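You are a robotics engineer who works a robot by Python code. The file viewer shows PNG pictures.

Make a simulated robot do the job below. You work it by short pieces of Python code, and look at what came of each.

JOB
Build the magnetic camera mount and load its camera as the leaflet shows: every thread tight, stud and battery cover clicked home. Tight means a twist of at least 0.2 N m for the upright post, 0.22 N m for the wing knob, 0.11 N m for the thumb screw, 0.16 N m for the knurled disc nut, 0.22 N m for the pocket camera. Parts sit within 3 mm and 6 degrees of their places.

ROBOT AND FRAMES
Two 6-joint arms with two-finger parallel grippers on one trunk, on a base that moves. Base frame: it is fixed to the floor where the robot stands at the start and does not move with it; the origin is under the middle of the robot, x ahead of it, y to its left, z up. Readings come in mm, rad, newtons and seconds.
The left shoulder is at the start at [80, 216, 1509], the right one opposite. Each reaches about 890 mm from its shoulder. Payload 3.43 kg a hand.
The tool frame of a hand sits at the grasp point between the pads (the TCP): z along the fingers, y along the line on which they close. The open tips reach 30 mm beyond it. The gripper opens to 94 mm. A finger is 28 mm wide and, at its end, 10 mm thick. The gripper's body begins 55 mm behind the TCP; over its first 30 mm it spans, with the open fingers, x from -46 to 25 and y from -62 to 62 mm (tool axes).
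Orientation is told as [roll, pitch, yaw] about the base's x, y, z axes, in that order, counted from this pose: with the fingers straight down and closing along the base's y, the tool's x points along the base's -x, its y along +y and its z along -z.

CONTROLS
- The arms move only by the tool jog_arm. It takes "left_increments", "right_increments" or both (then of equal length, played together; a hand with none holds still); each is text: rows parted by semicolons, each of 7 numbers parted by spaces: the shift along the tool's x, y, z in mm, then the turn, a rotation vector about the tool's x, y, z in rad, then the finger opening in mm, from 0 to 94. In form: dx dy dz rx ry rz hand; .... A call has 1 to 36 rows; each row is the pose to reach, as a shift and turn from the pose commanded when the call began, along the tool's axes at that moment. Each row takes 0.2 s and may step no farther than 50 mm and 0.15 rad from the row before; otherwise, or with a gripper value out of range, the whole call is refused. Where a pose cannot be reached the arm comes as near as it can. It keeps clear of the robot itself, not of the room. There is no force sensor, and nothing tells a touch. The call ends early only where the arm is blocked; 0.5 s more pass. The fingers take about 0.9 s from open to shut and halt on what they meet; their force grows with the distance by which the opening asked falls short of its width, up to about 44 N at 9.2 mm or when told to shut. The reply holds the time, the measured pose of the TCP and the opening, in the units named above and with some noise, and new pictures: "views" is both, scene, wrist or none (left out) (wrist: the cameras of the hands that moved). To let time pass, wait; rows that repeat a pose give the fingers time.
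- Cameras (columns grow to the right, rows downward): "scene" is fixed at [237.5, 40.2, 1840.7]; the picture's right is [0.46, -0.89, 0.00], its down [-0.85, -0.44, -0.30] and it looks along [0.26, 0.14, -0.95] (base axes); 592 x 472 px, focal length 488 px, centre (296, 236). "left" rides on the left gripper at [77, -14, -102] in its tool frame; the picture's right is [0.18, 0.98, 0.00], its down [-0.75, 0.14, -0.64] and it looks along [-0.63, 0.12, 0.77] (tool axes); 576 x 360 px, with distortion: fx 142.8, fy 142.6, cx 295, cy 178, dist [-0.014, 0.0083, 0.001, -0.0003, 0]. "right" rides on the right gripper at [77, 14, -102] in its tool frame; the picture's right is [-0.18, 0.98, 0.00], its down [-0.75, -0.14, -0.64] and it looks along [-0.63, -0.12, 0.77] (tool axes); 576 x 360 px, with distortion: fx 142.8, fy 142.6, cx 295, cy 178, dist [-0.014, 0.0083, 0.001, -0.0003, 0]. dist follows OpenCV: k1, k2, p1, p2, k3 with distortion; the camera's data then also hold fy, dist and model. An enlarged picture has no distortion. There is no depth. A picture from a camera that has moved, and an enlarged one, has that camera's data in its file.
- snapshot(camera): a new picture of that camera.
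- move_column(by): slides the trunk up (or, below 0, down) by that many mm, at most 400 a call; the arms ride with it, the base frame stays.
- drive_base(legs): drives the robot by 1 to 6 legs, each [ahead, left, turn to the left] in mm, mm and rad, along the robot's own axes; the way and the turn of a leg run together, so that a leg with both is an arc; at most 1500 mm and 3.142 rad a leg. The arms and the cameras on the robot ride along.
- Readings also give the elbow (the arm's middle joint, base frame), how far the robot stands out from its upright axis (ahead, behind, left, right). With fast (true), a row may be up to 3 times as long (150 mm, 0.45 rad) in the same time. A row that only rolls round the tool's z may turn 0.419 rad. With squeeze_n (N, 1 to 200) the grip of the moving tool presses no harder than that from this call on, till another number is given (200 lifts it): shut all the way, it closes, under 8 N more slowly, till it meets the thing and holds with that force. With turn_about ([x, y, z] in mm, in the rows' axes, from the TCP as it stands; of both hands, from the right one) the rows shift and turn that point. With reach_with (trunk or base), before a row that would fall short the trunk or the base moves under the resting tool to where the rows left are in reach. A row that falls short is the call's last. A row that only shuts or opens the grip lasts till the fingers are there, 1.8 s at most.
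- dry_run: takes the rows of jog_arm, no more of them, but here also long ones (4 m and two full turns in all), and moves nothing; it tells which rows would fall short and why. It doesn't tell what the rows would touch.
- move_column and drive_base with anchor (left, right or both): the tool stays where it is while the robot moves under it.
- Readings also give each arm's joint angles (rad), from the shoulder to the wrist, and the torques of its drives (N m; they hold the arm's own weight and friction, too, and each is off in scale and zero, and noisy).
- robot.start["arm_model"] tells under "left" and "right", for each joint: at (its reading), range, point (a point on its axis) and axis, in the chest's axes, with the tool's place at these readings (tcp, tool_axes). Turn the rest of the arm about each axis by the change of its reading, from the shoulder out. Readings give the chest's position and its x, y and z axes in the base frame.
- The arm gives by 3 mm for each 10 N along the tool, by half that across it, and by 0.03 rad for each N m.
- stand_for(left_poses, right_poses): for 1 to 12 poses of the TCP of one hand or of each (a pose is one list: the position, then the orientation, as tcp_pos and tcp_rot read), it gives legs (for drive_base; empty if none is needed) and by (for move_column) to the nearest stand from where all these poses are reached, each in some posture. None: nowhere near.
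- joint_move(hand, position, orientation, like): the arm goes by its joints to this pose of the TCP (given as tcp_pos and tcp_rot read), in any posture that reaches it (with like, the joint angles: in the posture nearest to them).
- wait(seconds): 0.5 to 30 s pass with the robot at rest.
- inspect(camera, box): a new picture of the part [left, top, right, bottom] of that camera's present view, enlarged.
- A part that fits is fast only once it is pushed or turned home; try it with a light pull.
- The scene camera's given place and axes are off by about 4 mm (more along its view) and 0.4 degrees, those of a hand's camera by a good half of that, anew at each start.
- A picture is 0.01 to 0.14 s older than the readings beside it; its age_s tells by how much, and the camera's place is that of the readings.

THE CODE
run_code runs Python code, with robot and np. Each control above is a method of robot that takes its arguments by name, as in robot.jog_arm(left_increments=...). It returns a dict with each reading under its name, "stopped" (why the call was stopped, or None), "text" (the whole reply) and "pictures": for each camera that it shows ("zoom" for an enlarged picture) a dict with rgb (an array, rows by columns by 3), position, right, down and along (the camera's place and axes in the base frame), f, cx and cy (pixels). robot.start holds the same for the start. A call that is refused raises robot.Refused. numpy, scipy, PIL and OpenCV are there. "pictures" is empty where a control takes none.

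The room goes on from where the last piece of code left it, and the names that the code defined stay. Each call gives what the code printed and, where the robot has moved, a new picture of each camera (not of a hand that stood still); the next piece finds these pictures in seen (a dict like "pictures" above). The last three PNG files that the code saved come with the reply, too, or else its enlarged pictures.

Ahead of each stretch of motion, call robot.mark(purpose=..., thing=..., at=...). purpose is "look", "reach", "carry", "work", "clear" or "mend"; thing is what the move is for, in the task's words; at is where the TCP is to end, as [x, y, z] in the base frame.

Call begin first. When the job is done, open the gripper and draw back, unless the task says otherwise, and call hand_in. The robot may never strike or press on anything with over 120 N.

Request:
begin()

```text
The code runs in /workdir/runs/start0.
time: 0.0
left_tcp_pos: [443.6, 411.3, 998.5]
left_tcp_rot: [-0.001, 0.001, 0.0]
left_width: 94.0
left_joint angles: [0.492, 0.168, 0.0, 1.669, 0.0, -1.836, -0.492]
left_joint torques: [-0.59, 10.39, 0.56, 6.86, 0.04, -0.2, -0.02]
left_elbow: [167.0, 260.7, 1156.6]
right_tcp_pos: [648.5, -111.4, 1158.9]
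right_tcp_rot: [-0.002, -0.001, 0.001]
right_width: 94.0
right_joint angles: [-0.182, 0.747, 0.0, 1.25, 0.0, -1.997, 0.182]
right_joint torques: [0.19, 23.29, 0.4, 4.75, -0.08, 0.28, -0.16]
right_elbow: [347.2, -164.9, 1269.1]
trunk travel left (down, up): [-840.0, 0.0]
robot x, y, heading: [-1.4, 1.3, -0.002]
stands out: [695.0, 332.0, 473.0, 304.0]
chest position: [-0.1, 1.0, 1508.5]
chest axes: [[1.0, 0.0, -0.0003], [0.0, 1.0, -0.0001], [0.0003, 0.0001, 1.0]]
at 0 s; pictures: scene, right, left
```

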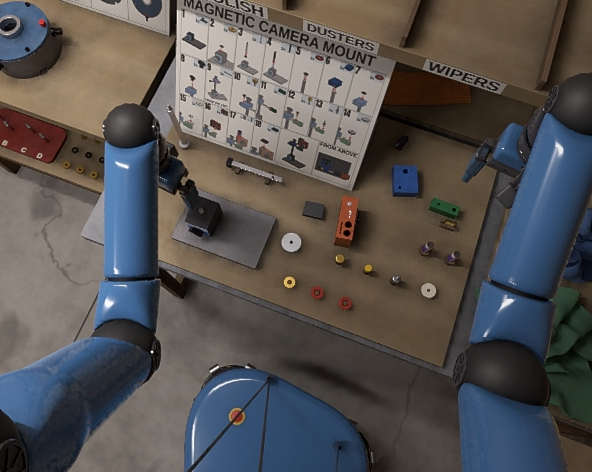

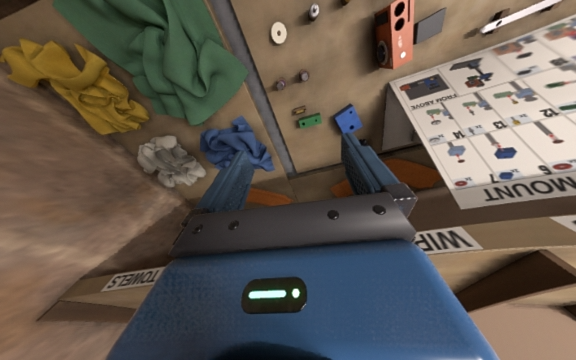

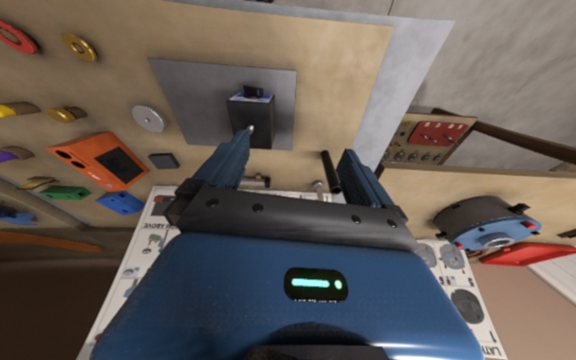

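```python
import numpy as np, cv2
from PIL import Image
print(robot.start.keys())
print(robot.start['text'])
r=robot.inspect(camera='scene', box=[170,0,400,195])
z=r['pictures']['zoom']; print({k:(v if k!='rgb' else v.shape) for k,v in z.items()})
```

```text
dict_keys(['stopped', 'text', 'time', 'left_tcp_pos', 'left_tcp_rot', 'left_width', 'left_joint angles', 'left_joint torques', 'left_elbow', 'right_tcp_pos', 'right_tcp_rot', 'right_width', 'right_joint angles', 'right_joint torques', 'right_elbow', 'trunk travel left (down, up)', 'robot x, y, heading', 'stands out', 'chest position', 'chest axes', 'pictures', 'arm_model'])
time: 0.0
left_tcp_pos: [443.6, 411.3, 998.5]
left_tcp_rot: [-0.001, 0.001, 0.0]
left_width: 94.0
left_joint angles: [0.492, 0.168, 0.0, 1.669, 0.0, -1.836, -0.492]
left_joint torques: [-0.59, 10.39, 0.56, 6.86, 0.04, -0.2, -0.02]
left_elbow: [167.0, 260.7, 1156.6]
right_tcp_pos: [648.5, -111.4, 1158.9]
right_tcp_rot: [-0.002, -0.001, 0.001]
right_width: 94.0
right_joint angles: [-0.182, 0.747, 0.0, 1.25, 0.0, -1.997, 0.182]
right_joint torques: [0.19, 23.29, 0.4, 4.75, -0.08, 0.28, -0.16]
right_elbow: [347.2, -164.9, 1269.1]
trunk travel left (down, up): [-840.0, 0.0]
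robot x, y, heading: [-1.4, 1.3, -0.002]
stands out: [695.0, 332.0, 473.0, 304.0]
chest position: [-0.1, 1.0, 1508.5]
chest axes: [[1.0, 0.0, -0.0003], [0.0, 1.0, -0.0001], [0.0003, 0.0001, 1.0]]
{'position': array([ 237.5,   40.2, 1840.7]), 'right': array([ 0.4612, -0.8873,  0.    ]), 'down': array([-0.847 , -0.4402, -0.2979]), 'along': array([ 0.2643,  0.1374, -0.9546]), 'f': 1180.5, 'cx': 322.6, 'cy': 571.2, 'age_s': 0.084, 'rgb': (472, 592, 3)}
at 0 s; pictures: 002_zoom.png
```

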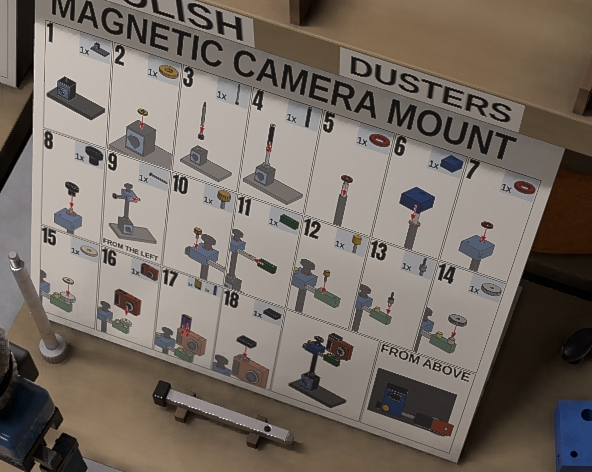

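```python
def zoom(cam,box,name=None,scale=1):
    r=robot.inspect(camera=cam, box=[int(b) for b in box])
    z=r['pictures']['zoom']
    if name:
        im=Image.fromarray(z['rgb'])
        if scale!=1: im=im.resize((int(im.width*scale),int(im.height*scale)),Image.LANCZOS)
        im.save(name)
    return z
z1=zoom('scene',[175,5,273,83],'a.png',2)
z2=zoom('scene',[235,25,333,103],'b.png',2)
z3=zoom('scene',[300,40,398,118],'c.png',2)
```

```text
at 0 s; pictures: a.png, b.png, c.png
```

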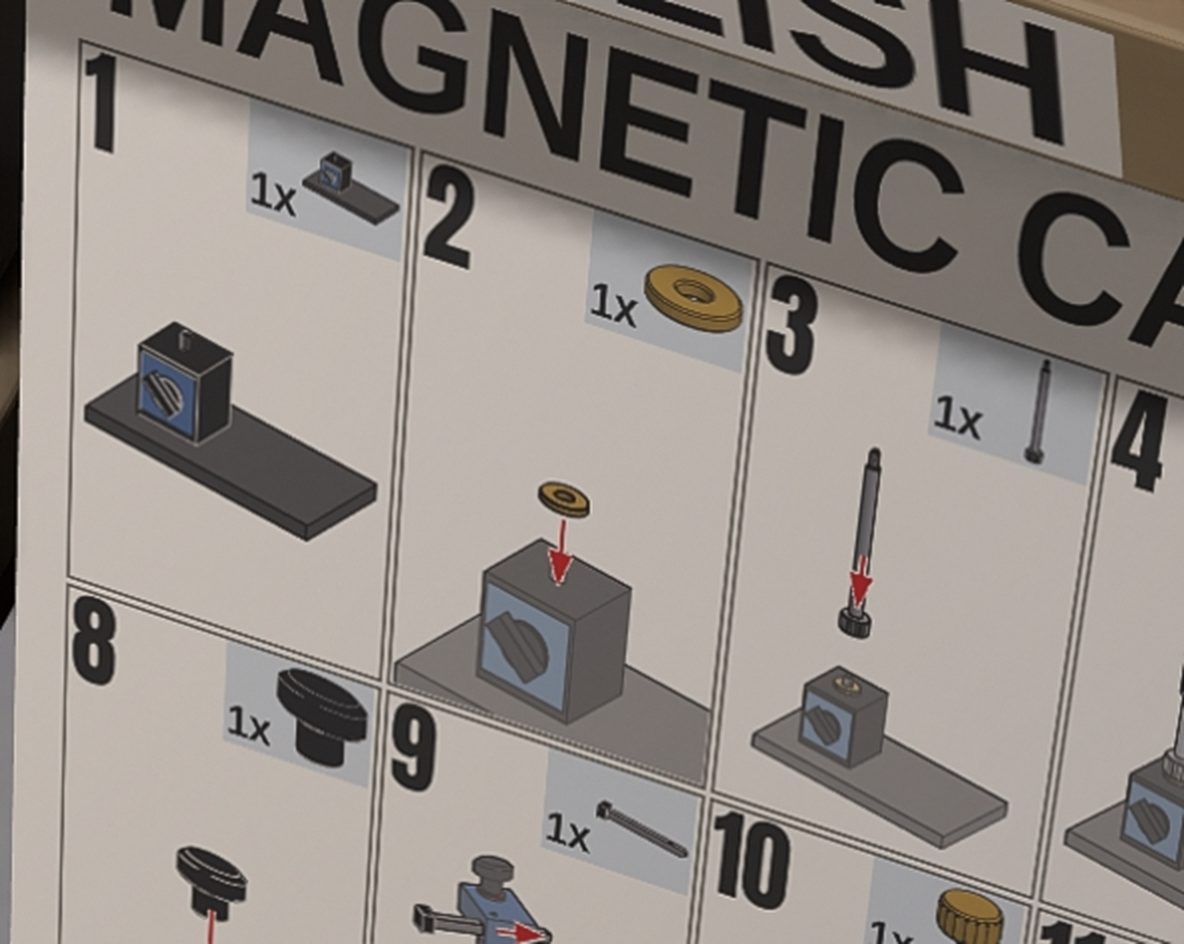

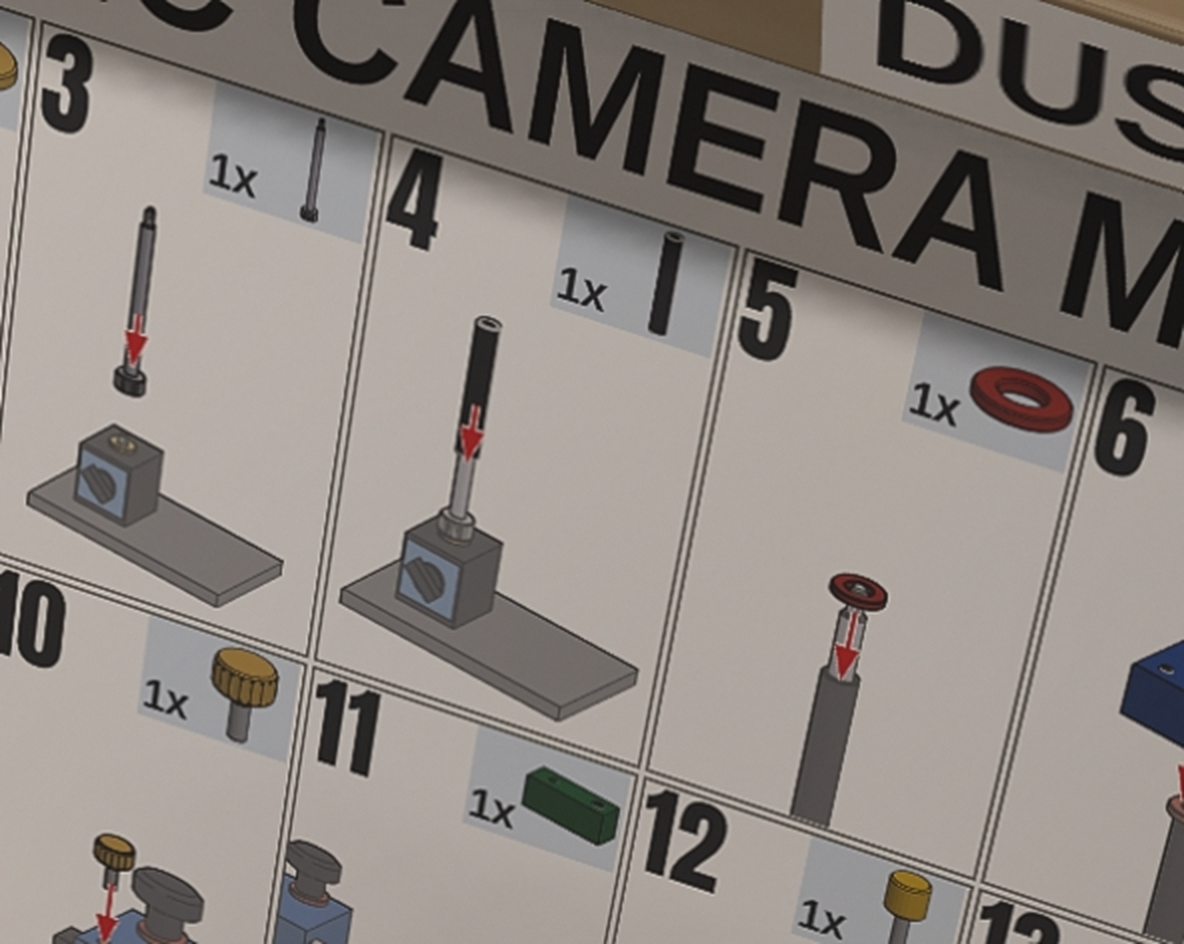

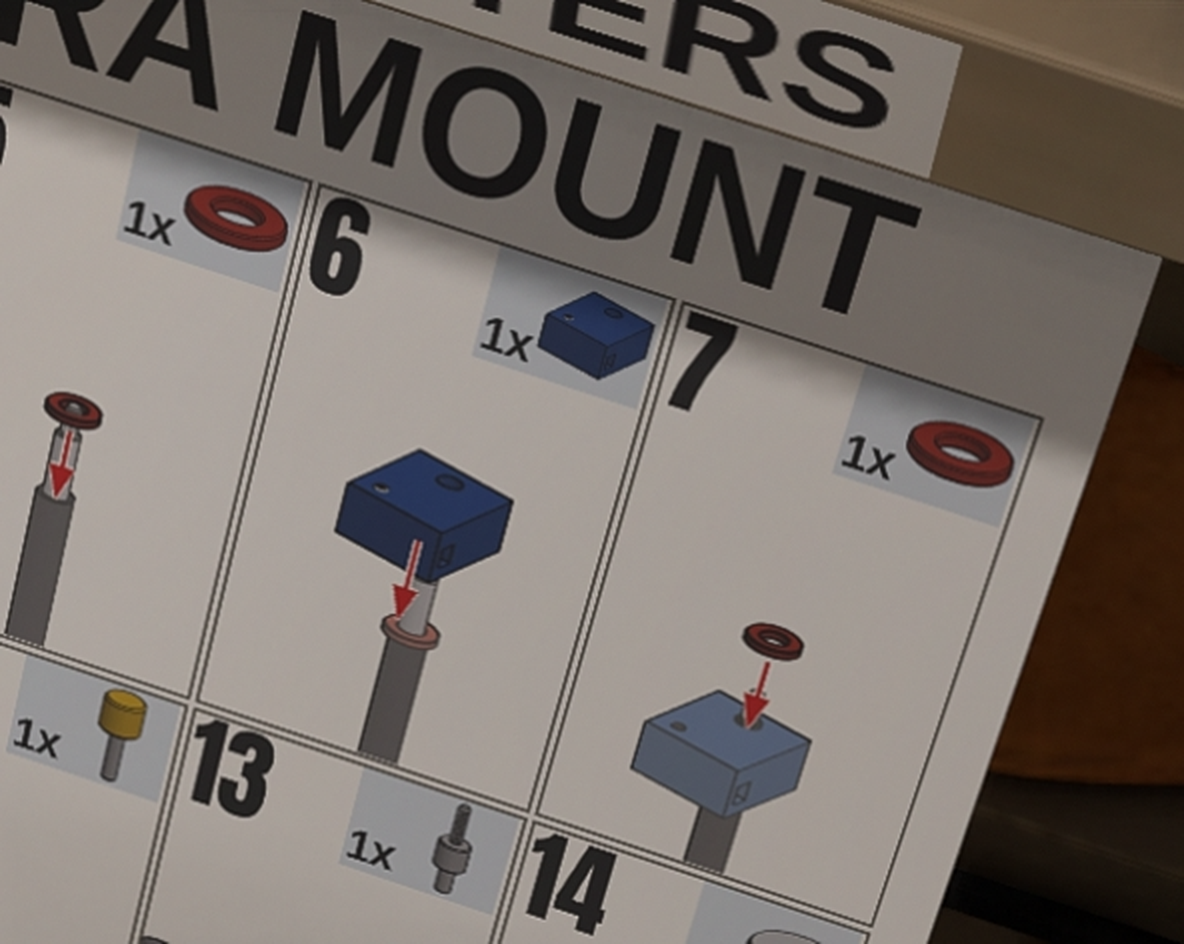

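```python
z1=zoom('scene',[170,55,268,133],'a.png',2)
z2=zoom('scene',[225,85,323,163],'b.png',2)
z3=zoom('scene',[280,105,385,190],'c.png',2)
```

```text
at 0 s; pictures: a.png, b.png, c.png
```

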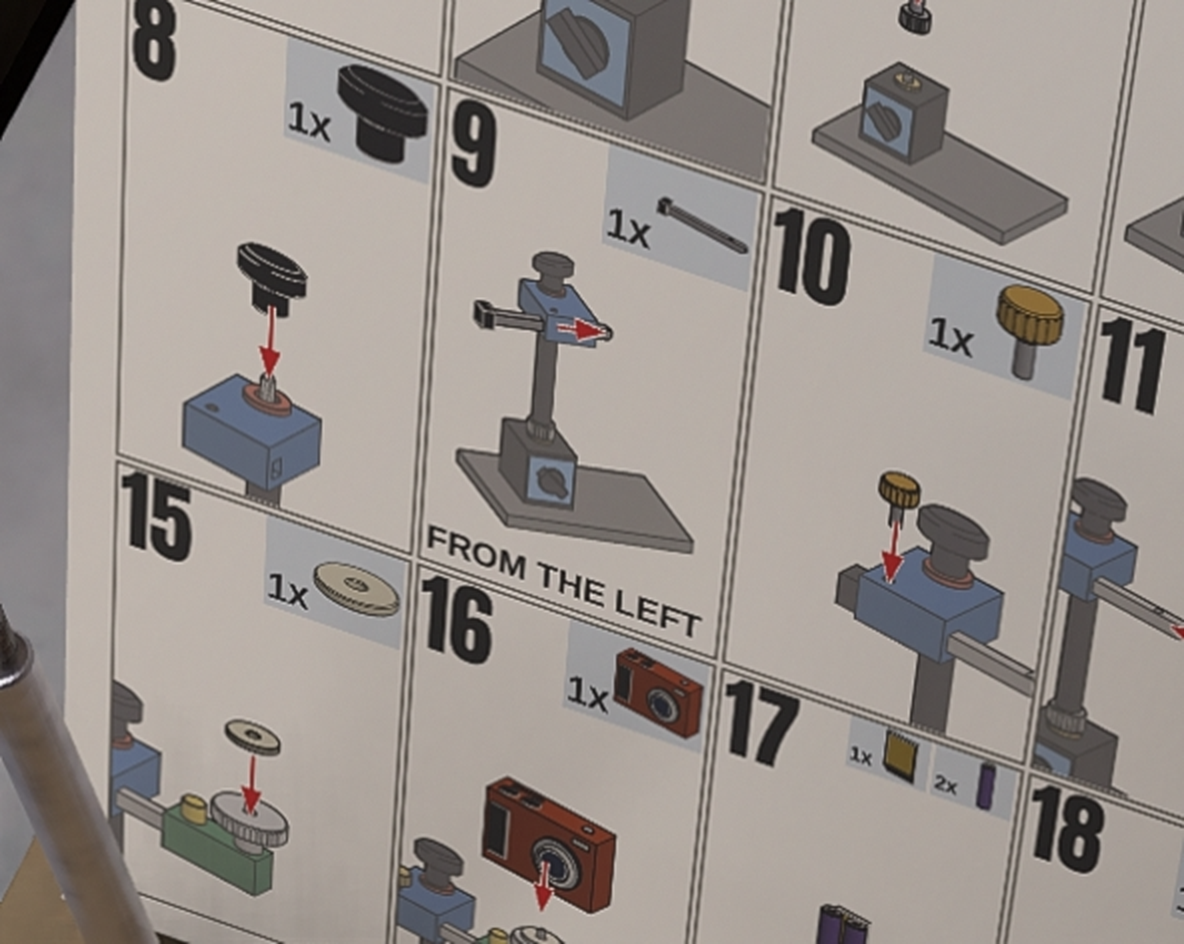

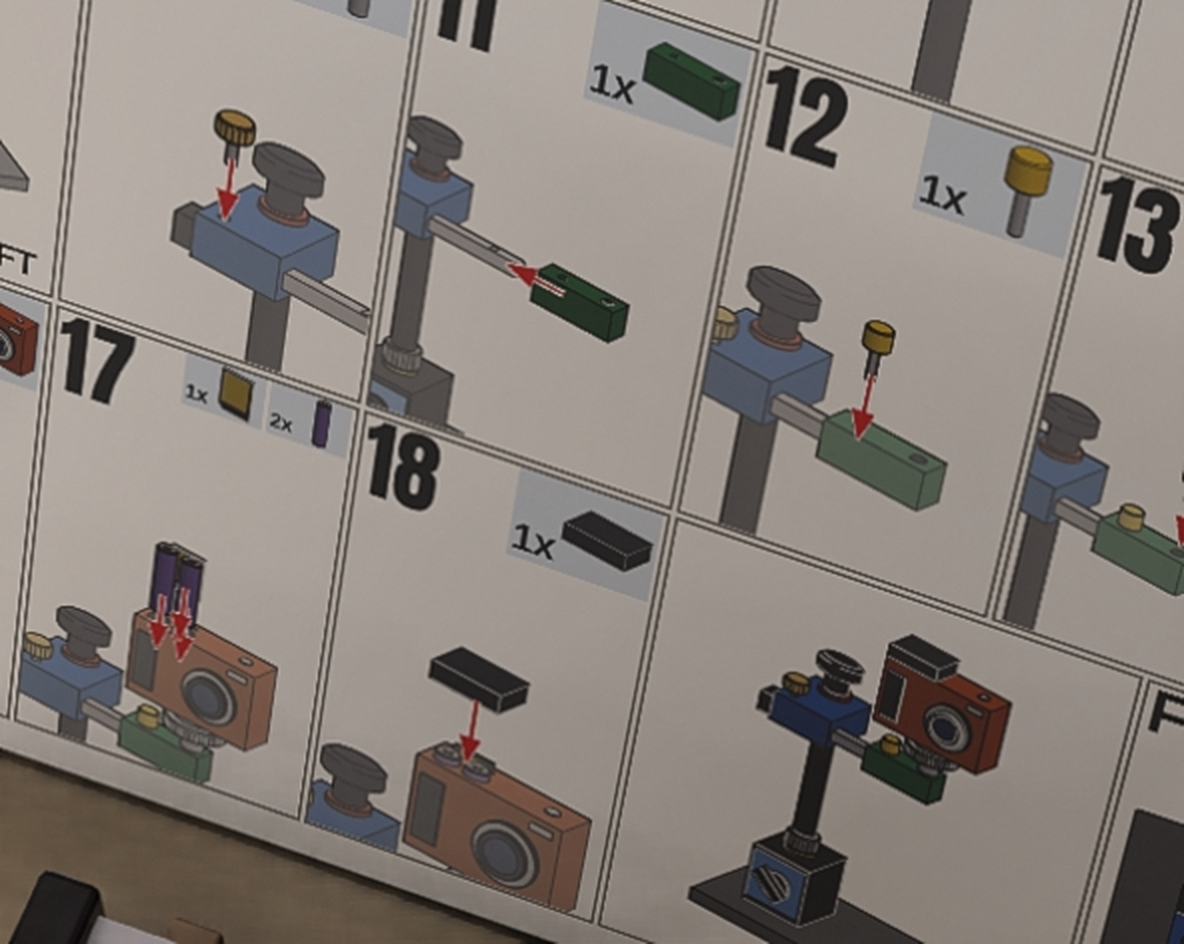

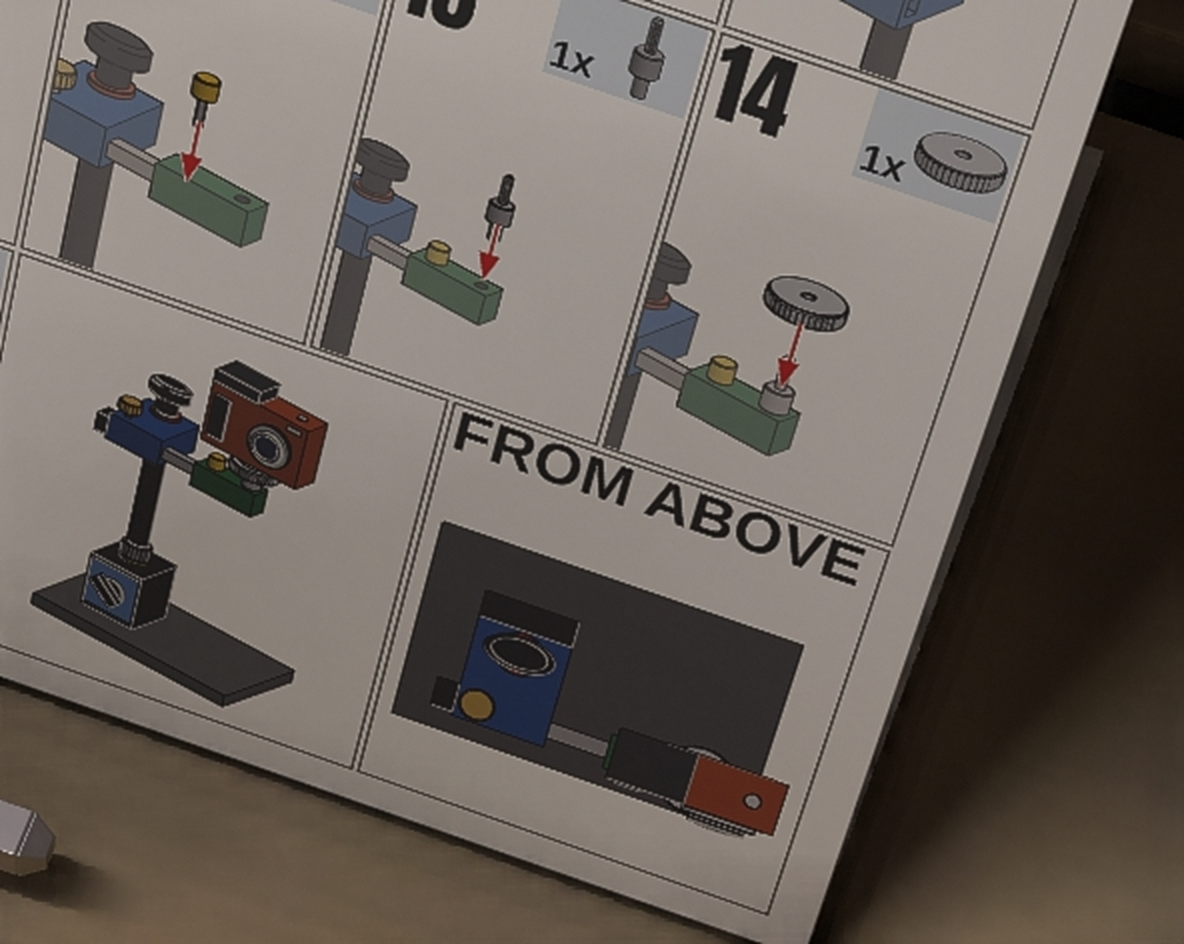

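```python
z1=zoom('scene',[160,100,298,210],'a.png',2)
z2=zoom('scene',[160,175,298,285],'b.png',2)
z3=zoom('scene',[272,190,410,320],'c.png',2)
```

```text
at 0 s; pictures: a.png, b.png, c.png
```

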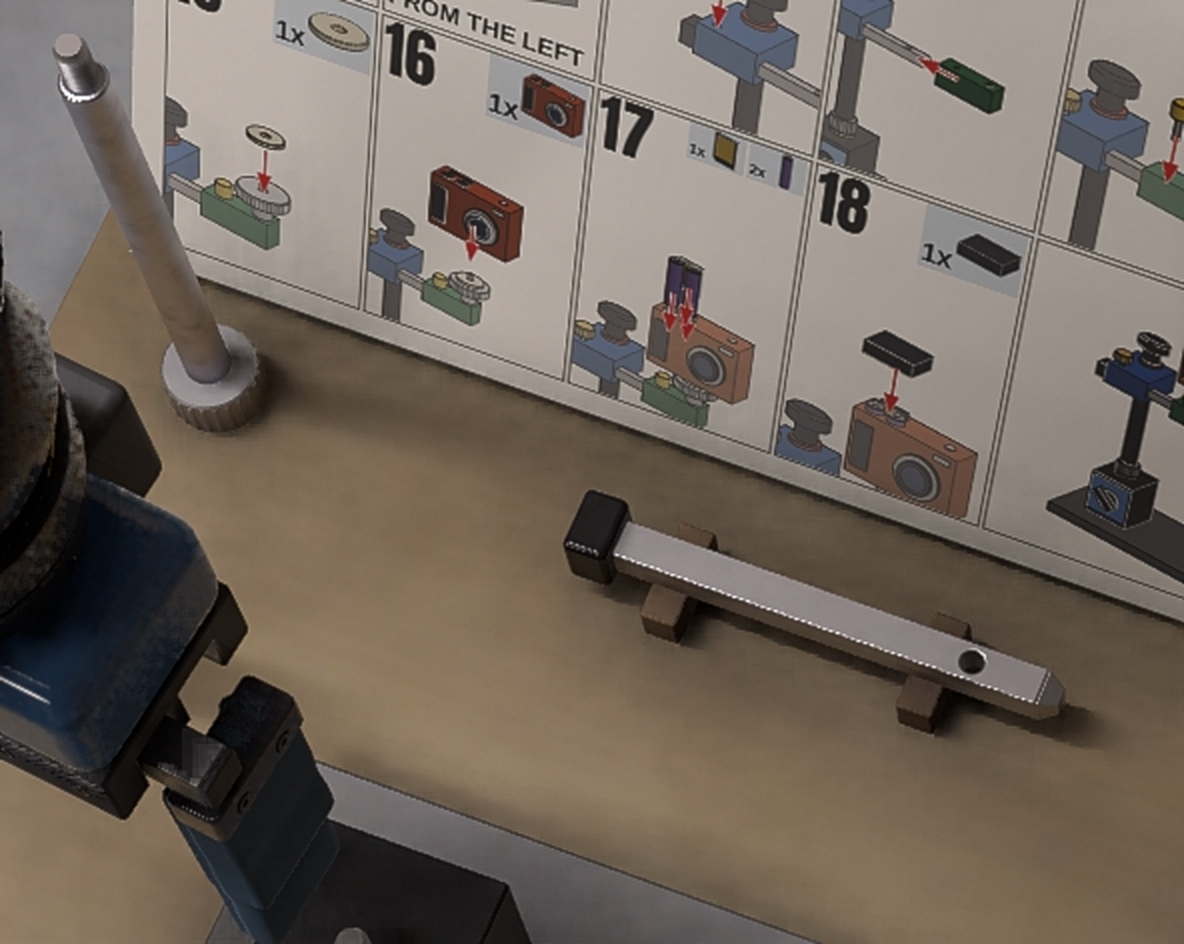

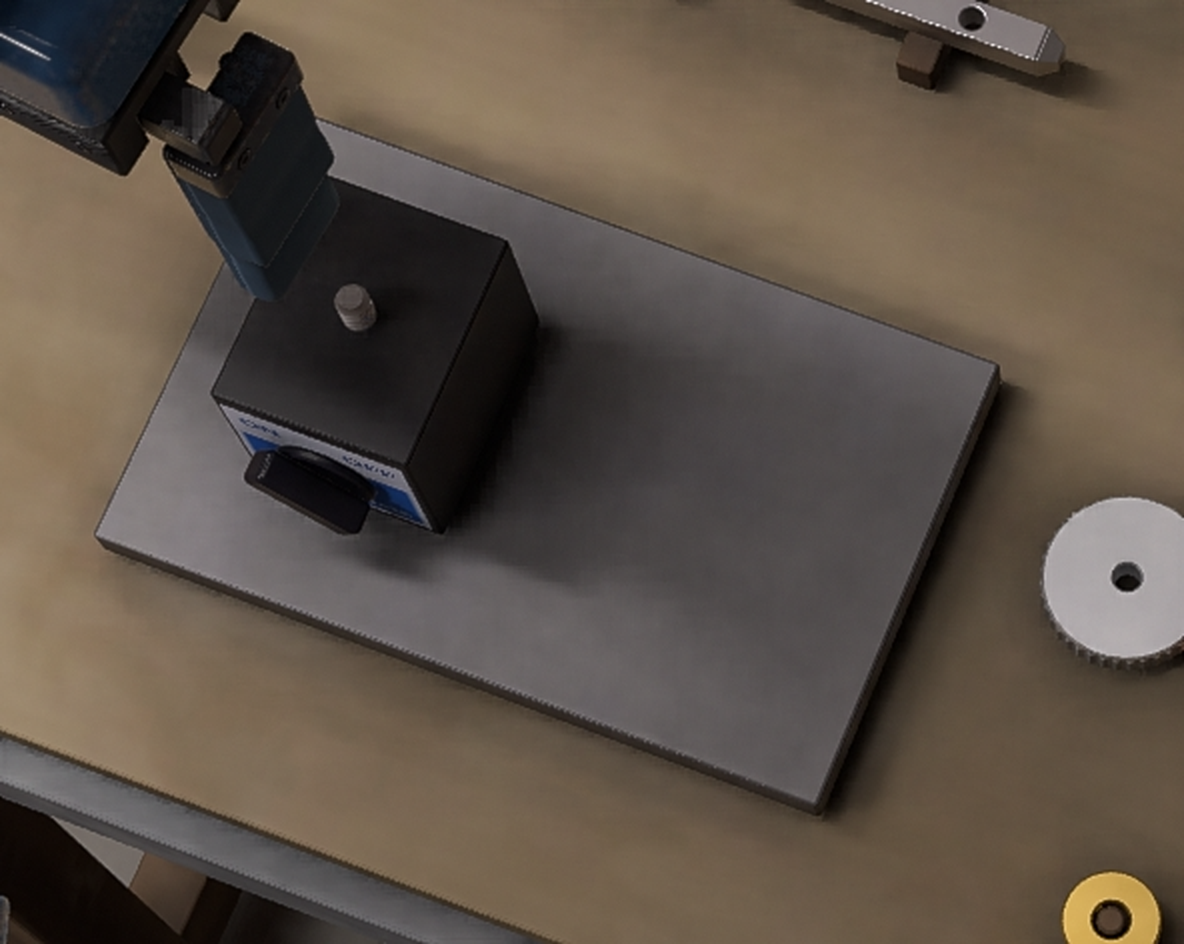

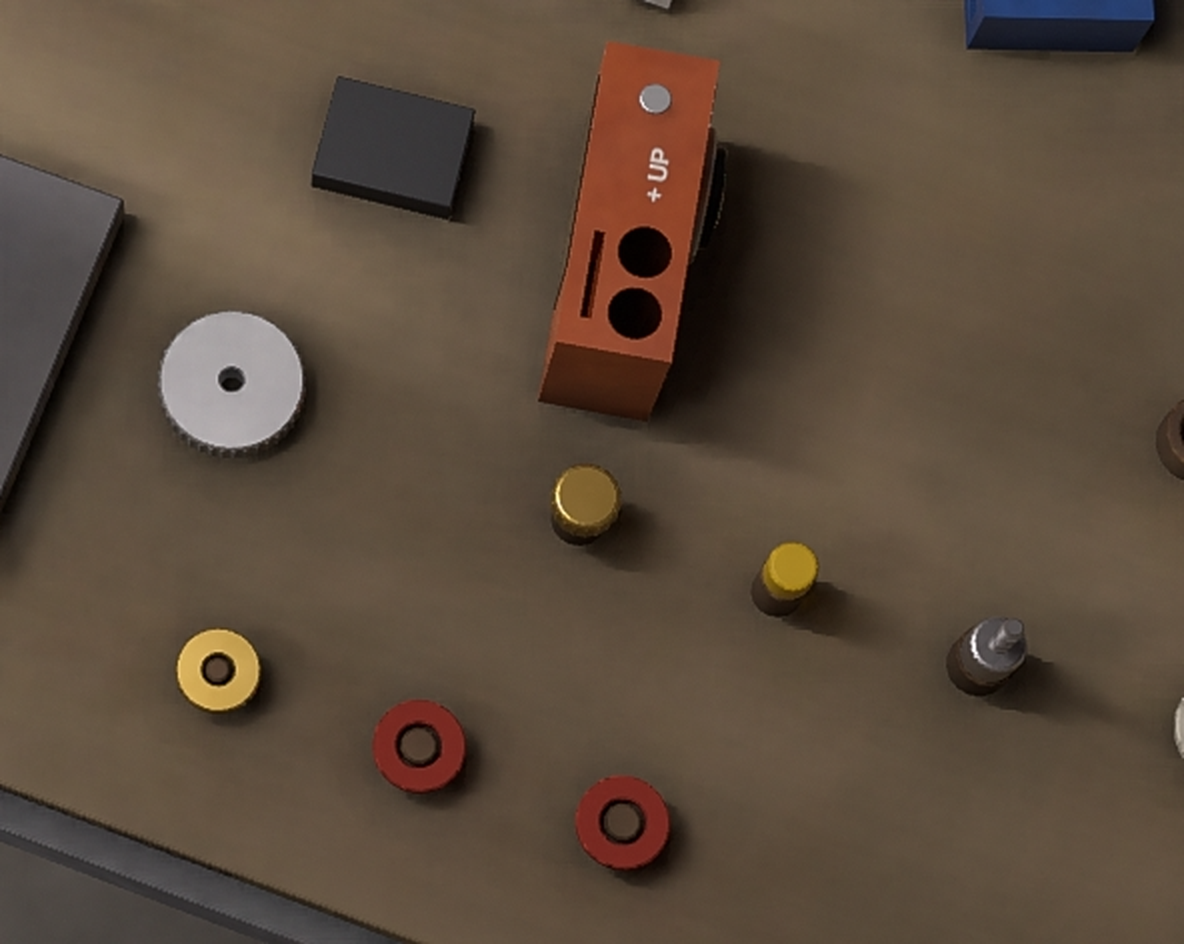

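```python
z1=zoom('scene',[375,125,473,203],'a.png',2)
z2=zoom('scene',[385,190,483,268],'b.png',2)
z3=zoom('scene',[365,235,463,313],'c.png',2)
```

```text
at 0 s; pictures: a.png, b.png, c.png
```

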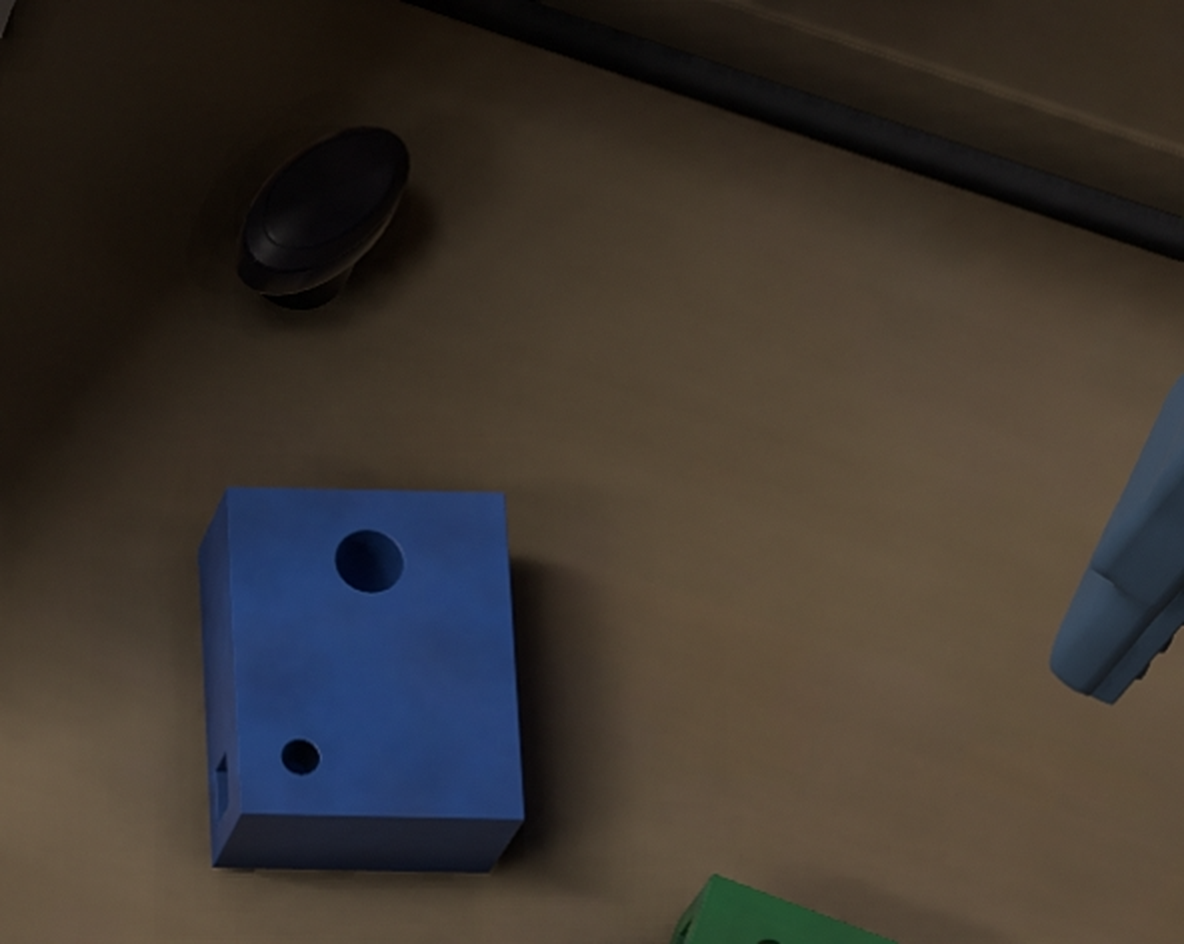

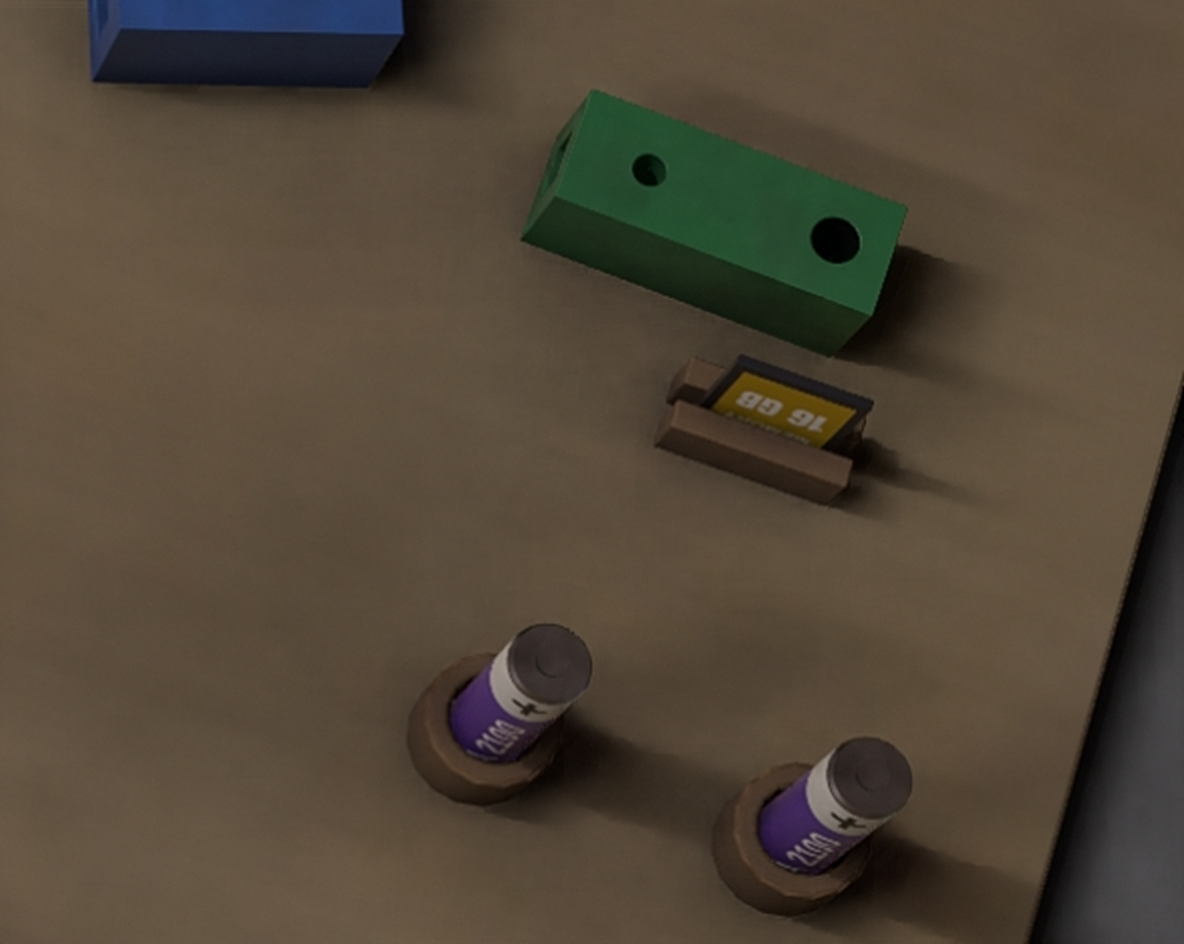

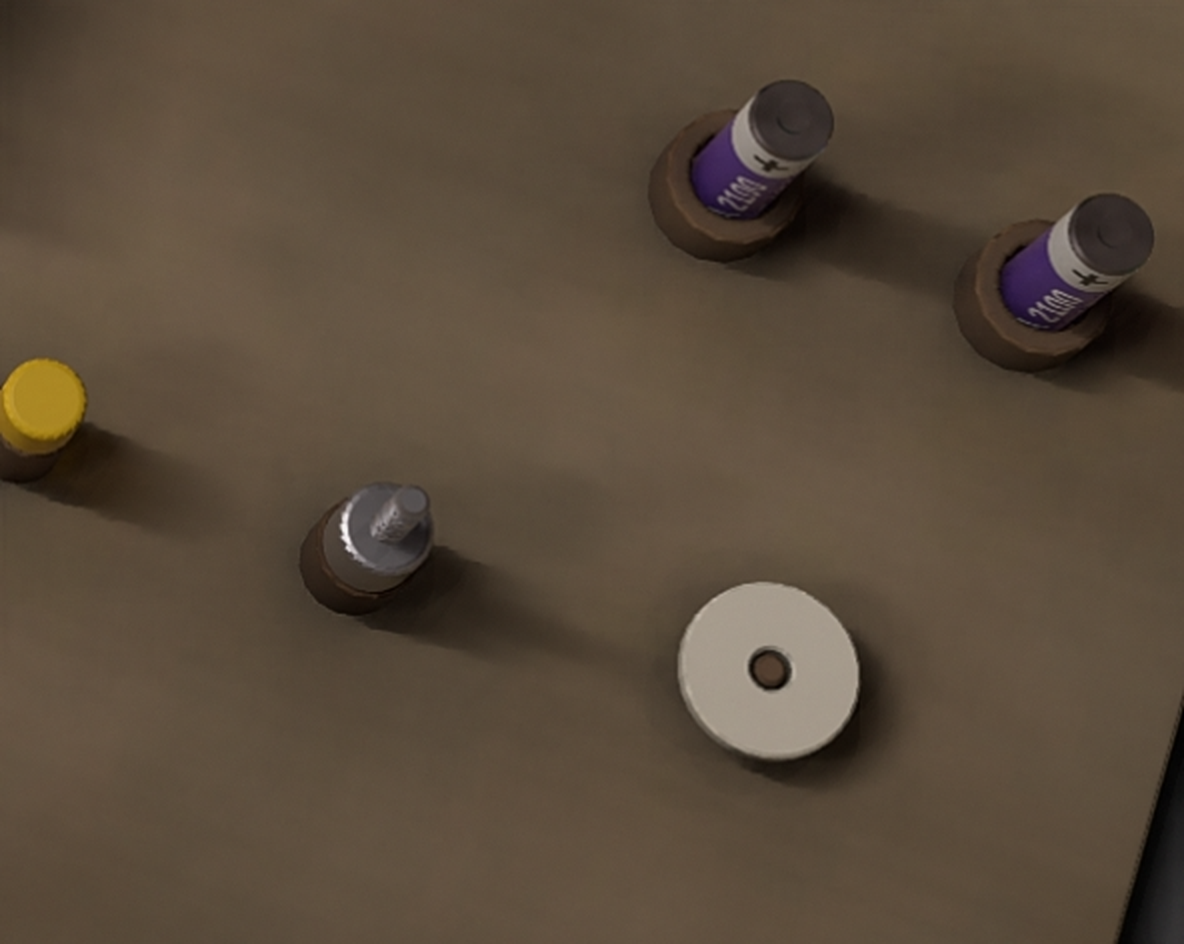

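```python
zl1=zoom('left',[200,60,360,200],'a.png',2)
zl2=zoom('left',[0,0,220,220],'b.png',2)
zr1=zoom('right',[260,0,460,150],'c.png',2)
for z in (zl1,zl2,zr1): print({k:(v if k!='rgb' else v.shape) for k,v in z.items()})
print({k:(v if k!='rgb' else v.shape) for k,v in robot.start['pictures']['left'].items()})
print(robot.start['arm_model'])
```

```text
{'position': array([ 368.5,  396.1, 1101.5]), 'right': array([-0.1839,  0.983 , -0.0016]), 'down': array([0.7528, 0.1418, 0.6427]), 'along': array([ 0.632 ,  0.117 , -0.7661]), 'f': 362.2, 'cx': 325.9, 'cy': 302.3, 'age_s': 0.1, 'rgb': (358, 576, 3)}
{'position': array([ 368.5,  396.1, 1101.5]), 'right': array([-0.1839,  0.983 , -0.0016]), 'down': array([0.7528, 0.1418, 0.6427]), 'along': array([ 0.632 ,  0.117 , -0.7661]), 'f': 232.0, 'cx': 477.7, 'cy': 289.8, 'age_s': 0.1, 'rgb': (358, 576, 3)}
{'position': array([ 572.9,  -98. , 1263.1]), 'right': array([ 1.832e-01,  9.831e-01, -7.000e-04]), 'down': array([ 0.7532, -0.1398,  0.6428]), 'along': array([ 0.6318, -0.1183, -0.7661]), 'f': 339.3, 'cx': 132.8, 'cy': 425.1, 'age_s': 0.089, 'rgb': (358, 576, 3)}
{'position': array([ 368.5,  396.1, 1101.5]), 'right': array([-0.1839,  0.983 , -0.0016]), 'down': array([0.7528, 0.1418, 0.6427]), 'along': array([ 0.632 ,  0.117 , -0.7661]), 'f': 142.8, 'cx': 295.0, 'cy': 178.0, 'fy': 142.6, 'dist': array([-0.014 ,  0.0083,  0.001 , -0.0003,  0.    ]), 'model': 'radial', 'age_s': 0.1, 'rgb': (360, 576, 3)}
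{'left': {'at': [0.49166, 0.16738, 0.0, 1.66888, 0.0, -1.83609, -0.49166], 'range': [[-1.8675, 1.8675], [-1.15192, 2.16421], [0.0, 0.0], [0.03491, 2.56563], [-2.86234, 2.86234], [-2.00713, 2.00713], [-3.00197, 3.00197]], 'point': [[79.6, 215.5, 102.1], [79.6, 215.5, 0.2], [95.6, 224.1, -107.0], [165.1, 261.3, -350.9], [260.1, 312.2, -360.0], [443.8, 410.5, -303.3], [443.8, 410.5, -373.3]], 'axis': [[-0.0003, -0.0001, 1.0], [0.4721, -0.8816, 0.0001], [0.0, 0.0, 0.0], [0.4721, -0.8816, 0.0001], [-0.8506, -0.4555, -0.2625], [0.4721, -0.8816, 0.0], [-0.0003, -0.0001, 1.0]], 'slides': [False, False, False, False, False, False, False], 'tcp': [443.8, 410.6, -508.3], 'tool_axes': [[-1.0, -0.0001, -0.0003], [-0.0001, 1.0, 0.0001], [0.0003, 0.0001, -1.0]]}, 'right': {'at': [-0.18099, 0.747, 0.0, 1.25053, 0.0, -1.99735, 0.18099], 'range': [[-1.8675, 1.8675], [-1.15192, 2.16421], [0.0, 0.0], [0.03491, 2.56563], [-2.86234, 2.86234], [-2.00713, 2.00713], [-3.00197, 3.00197]], 'point': [[79.6, -215.7, 102.1], [79.6, -215.7, 0.2], [152.3, -202.4, -79.5], [348.6, -166.5, -240.5], [454.7, -147.1, -232.1], [648.0, -111.7, -142.7], [648.0, -111.7, -212.7]], 'axis': [[0.0003, 0.0001, -1.0], [0.1801, -0.9837, 0.0], [0.0, 0.0, 0.0], [0.1801, -0.9837, 0.0], [0.8954, 0.1639, 0.4141], [0.1801, -0.9837, 0.0], [0.0004, 0.0001, -1.0]], 'slides': [False, False, False, False, False, False, False], 'tcp': [648.1, -111.6, -347.7], 'tool_axes': [[-1.0, -0.0001, -0.0004], [-0.0001, 1.0, 0.0001], [0.0004, 0.0001, -1.0]]}}
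at 0 s; pictures: a.png, b.png, c.png
```

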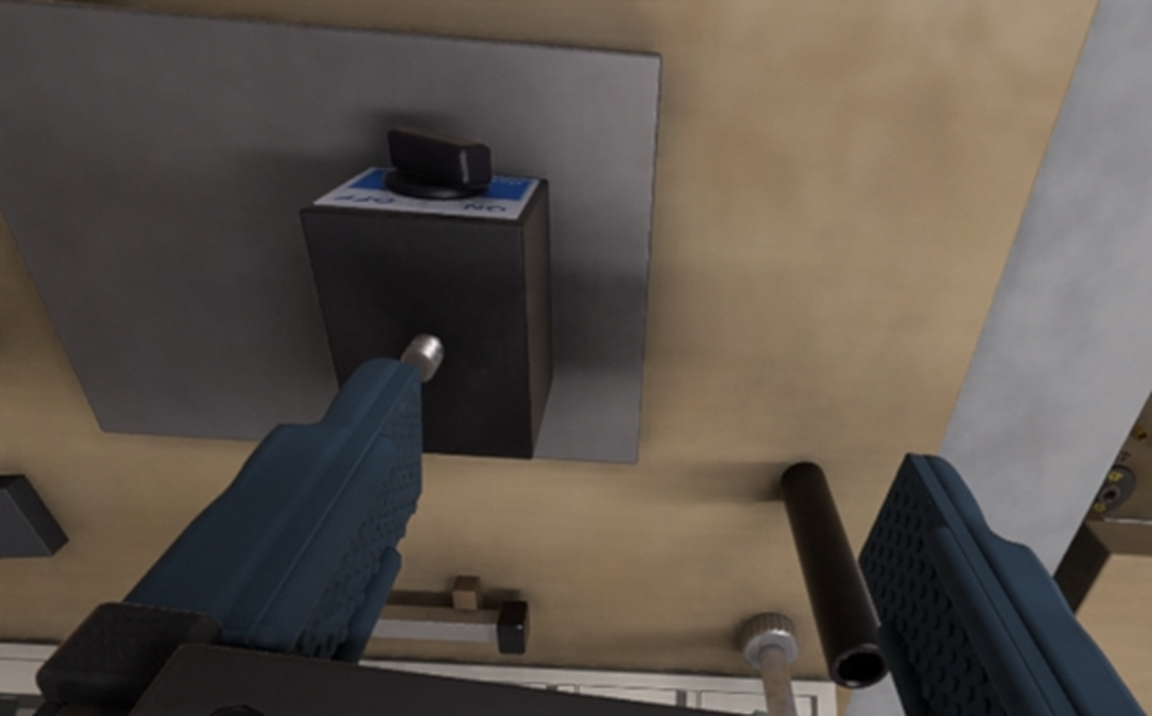

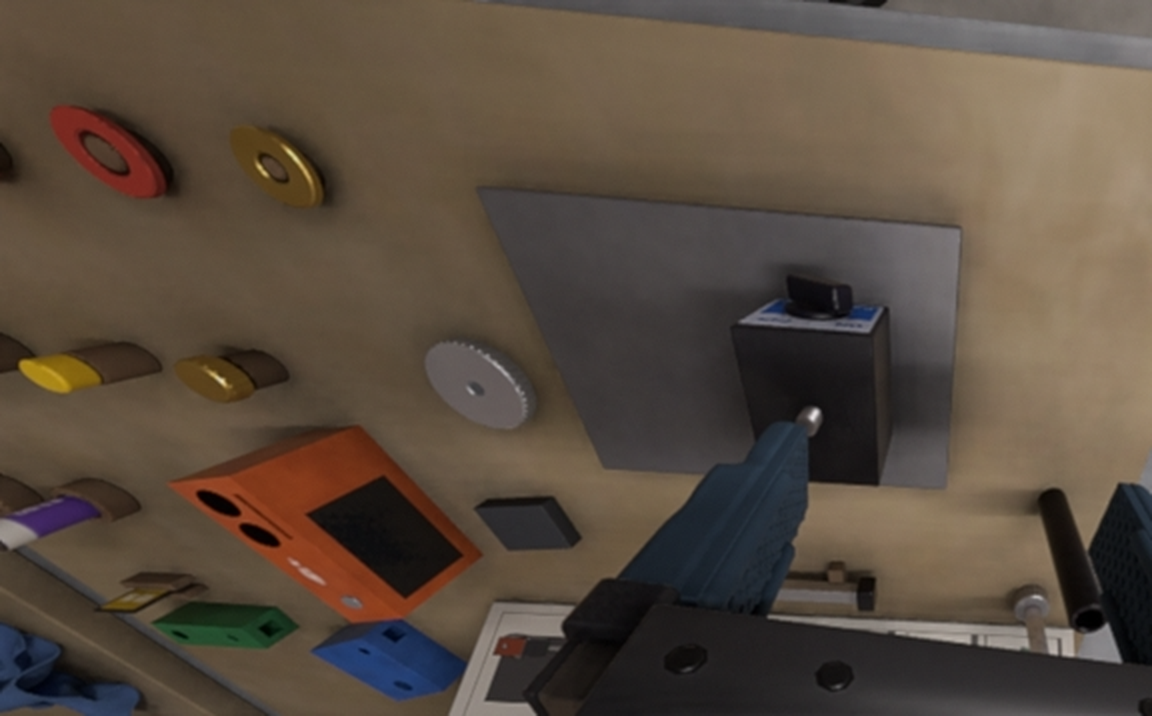

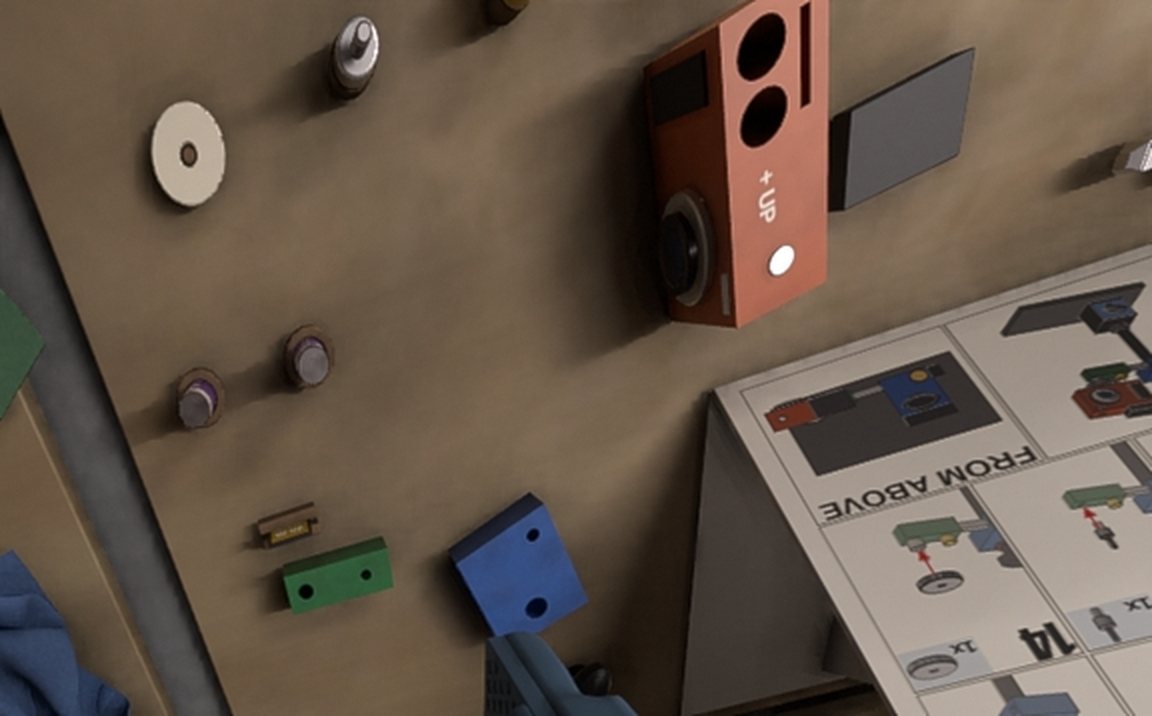

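```python
from scipy.spatial.transform import Rotation as Rot
from scipy.optimize import least_squares
np.set_printoptions(precision=2,suppress=True,linewidth=160)
R0=np.diag([-1.,1.,-1.])
def Rtool(rpy): return Rot.from_euler('xyz',rpy).as_matrix()@R0
def rpy_of(R): return Rot.from_matrix(R@R0.T).as_euler('xyz')
def camR(c):
    M=np.array([c['right'],c['down'],c['along']]).T
    U,_,V=np.linalg.svd(M); return U@V
def ray(c,u,v):
    d=camR(c)@np.array([(u-c['cx'])/c['f'],(v-c['cy'])/c['f'],1.]); return np.array(c['position'],float),d/np.linalg.norm(d)
def proj(c,P):
    q=(np.atleast_2d(P)-c['position'])@camR(c)
    return np.squeeze(np.c_[c['cx']+c['f']*q[:,0]/q[:,2],c['cy']+c['f']*q[:,1]/q[:,2]])
def onz(c,u,v,z):
    o,d=ray(c,u,v); return o+d*(z-o[2])/d[2]
def tri(obs):
    A=np.zeros((3,3));b=np.zeros(3);rs=[ray(*o) for o in obs]
    for o,d in rs:
        M=np.eye(3)-np.outer(d,d);A+=M;b+=M@o
    P=np.linalg.solve(A,b)
    return P,[round(float(np.linalg.norm(np.cross(P-o,d))),2) for o,d in rs]
sB=zoom('scene',[160,175,298,285]); sC=zoom('scene',[272,190,410,320]); sA=zoom('scene',[160,100,298,210])
sD=zoom('scene',[375,125,473,203]); sE=zoom('scene',[385,190,483,268]); sF=zoom('scene',[365,235,463,313])
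def T(*a): return tri([(c,u/2,v/2) for c,u,v in a])
print('plate FL',T((sB,95,535),(zl1,661,56),(zl2,961,228)))
print('plate FR',T((sB,820,805),(zl2,478,188)))
print('plate BR',T((sB,999,366),(zl1,103,431),(zl2,604,468)))
print('mag top FL',T((sB,213,394),(zl1,523,222)))
print('mag top FR',T((sB,407,464),(zl1,301,210)))
print('stud top',T((sB,351,299),(zl1,424,361)))
print('brass washer',T((sC,218,669),(zl2,273,167)))
print('red washer',T((sC,419,745),(zl2,105,152)))
print('disc',T((sC,231,379),(zl2,474,388)))
print('cam button',T((sC,655,98),(zl2,351,602),(zr1,782,260)))
print('cam bay1',T((sC,635,313),(zl2,218,502),(zr1,761,47)))
print('cam bay2',T((sC,644,251),(zl2,259,535),(zr1,764,116)))
print('felt',T((sF,769,668),(zr1,189,154)))
print('blue big',T((sD,369,561),(zr1,536,607),(zl2,404,685)))
print('blue small',T((sD,300,757),(zr1,533,535)))
print('green big',T((sE,835,240),(zr1,306,592)))
print('green small',T((sE,649,169),(zr1,366,575)))
print('bat1',T((sE,550,663),(zr1,311,365)))
print('bat2',T((sE,869,776),(zr1,195,408)))
print('stud',T((sF,412,501),(zr1,364,31)))
print('cover',T((sC,338,77),(zl2,580,538),(zr1,958,154)))
print('post collar',T((sA,210,365),(zl1,770,650)))
Image.fromarray(sA['rgb'][:8,:8]).save('a.png')
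```

```text
plate FL (array([378.67, 399.52, 896.81]), [0.97, 0.48, 0.49])
plate FR (array([402.89, 219.88, 874.83]), [2.15, 2.15])
plate BR (array([517.35, 232.52, 873.9 ]), [4.82, 2.32, 2.5])
mag top FL (array([411.15, 376.74, 938.59]), [3.21, 3.21])
mag top FR (array([418.31, 330.52, 933.74]), [2.95, 2.95])
stud top (array([443.84, 358.15, 942.05]), [4.26, 4.26])
brass washer (array([410.68, 146.16, 872.48]), [2.2, 2.2])
red washer (array([417.58,  86.99, 871.07]), [2.25, 2.25])
disc (array([486.17, 181.36, 871.63]), [3.18, 3.18])
cam button (array([602.98, 103.4 , 914.22]), [5.78, 3.73, 3.22])
cam bay1 (array([543.59,  81.21, 913.16]), [5.78, 3.51, 3.56])
cam bay2 (array([560.94,  86.6 , 913.55]), [5.86, 3.41, 3.64])
felt (array([ 528.87, -116.6 ,  863.29]), [5.6, 5.6])
blue big (array([740.19,  30.53, 878.33]), [6.25, 3.58, 3.67])
blue small (array([710.63,  30.99, 855.69]), [2.33, 2.33])
green big (array([726.53, -98.03, 835.27]), [3.87, 3.87])
green small (array([721.2 , -61.44, 840.53]), [3.33, 3.33])
bat1 (array([607.56, -78.74, 889.7 ]), [5.4, 5.4])
bat2 (array([ 611.42, -132.4 ,  900.06]), [5.37, 5.37])
stud (array([515.76, -47.74, 898.88]), [5.11, 5.11])
cover (array([585.12, 194.54, 859.21]), [6.44, 6.31, 1.37])
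post collar (array([586.14, 496.94, 861.68]), [5.93, 5.93])
at 0 s; pictures: a.png
```

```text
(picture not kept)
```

```python
fl1=zoom('left',[180,115,276,205],'a.png',2)
fl2=zoom('left',[315,125,411,215],'b.png',2)
fs=zoom('scene',[450,120,548,215],'c.png',2)
for z in (fl1,fl2,fs): print({k:(v if k!='rgb' else v.shape) for k,v in z.items()})
```

```text
{'position': array([ 368.5,  396.1, 1101.5]), 'right': array([-0.18,  0.98, -0.  ]), 'down': array([0.75, 0.14, 0.64]), 'along': array([ 0.63,  0.12, -0.77]), 'f': 564.7, 'cx': 554.1, 'cy': 251.3, 'age_s': 0.1, 'rgb': (358, 576, 3)}
{'position': array([ 368.5,  396.1, 1101.5]), 'right': array([-0.18,  0.98, -0.  ]), 'down': array([0.75, 0.14, 0.64]), 'along': array([ 0.63,  0.12, -0.77]), 'f': 564.2, 'cx': 17.5, 'cy': 211.4, 'age_s': 0.1, 'rgb': (358, 576, 3)}
{'position': array([ 237.5,   40.2, 1840.7]), 'right': array([ 0.46, -0.89,  0.  ]), 'down': array([-0.85, -0.44, -0.3 ]), 'along': array([ 0.26,  0.14, -0.95]), 'f': 2423.2, 'cx': -712.6, 'cy': 576.3, 'age_s': 0.084, 'rgb': (472, 592, 3)}
at 0 s; pictures: a.png, b.png, c.png
```

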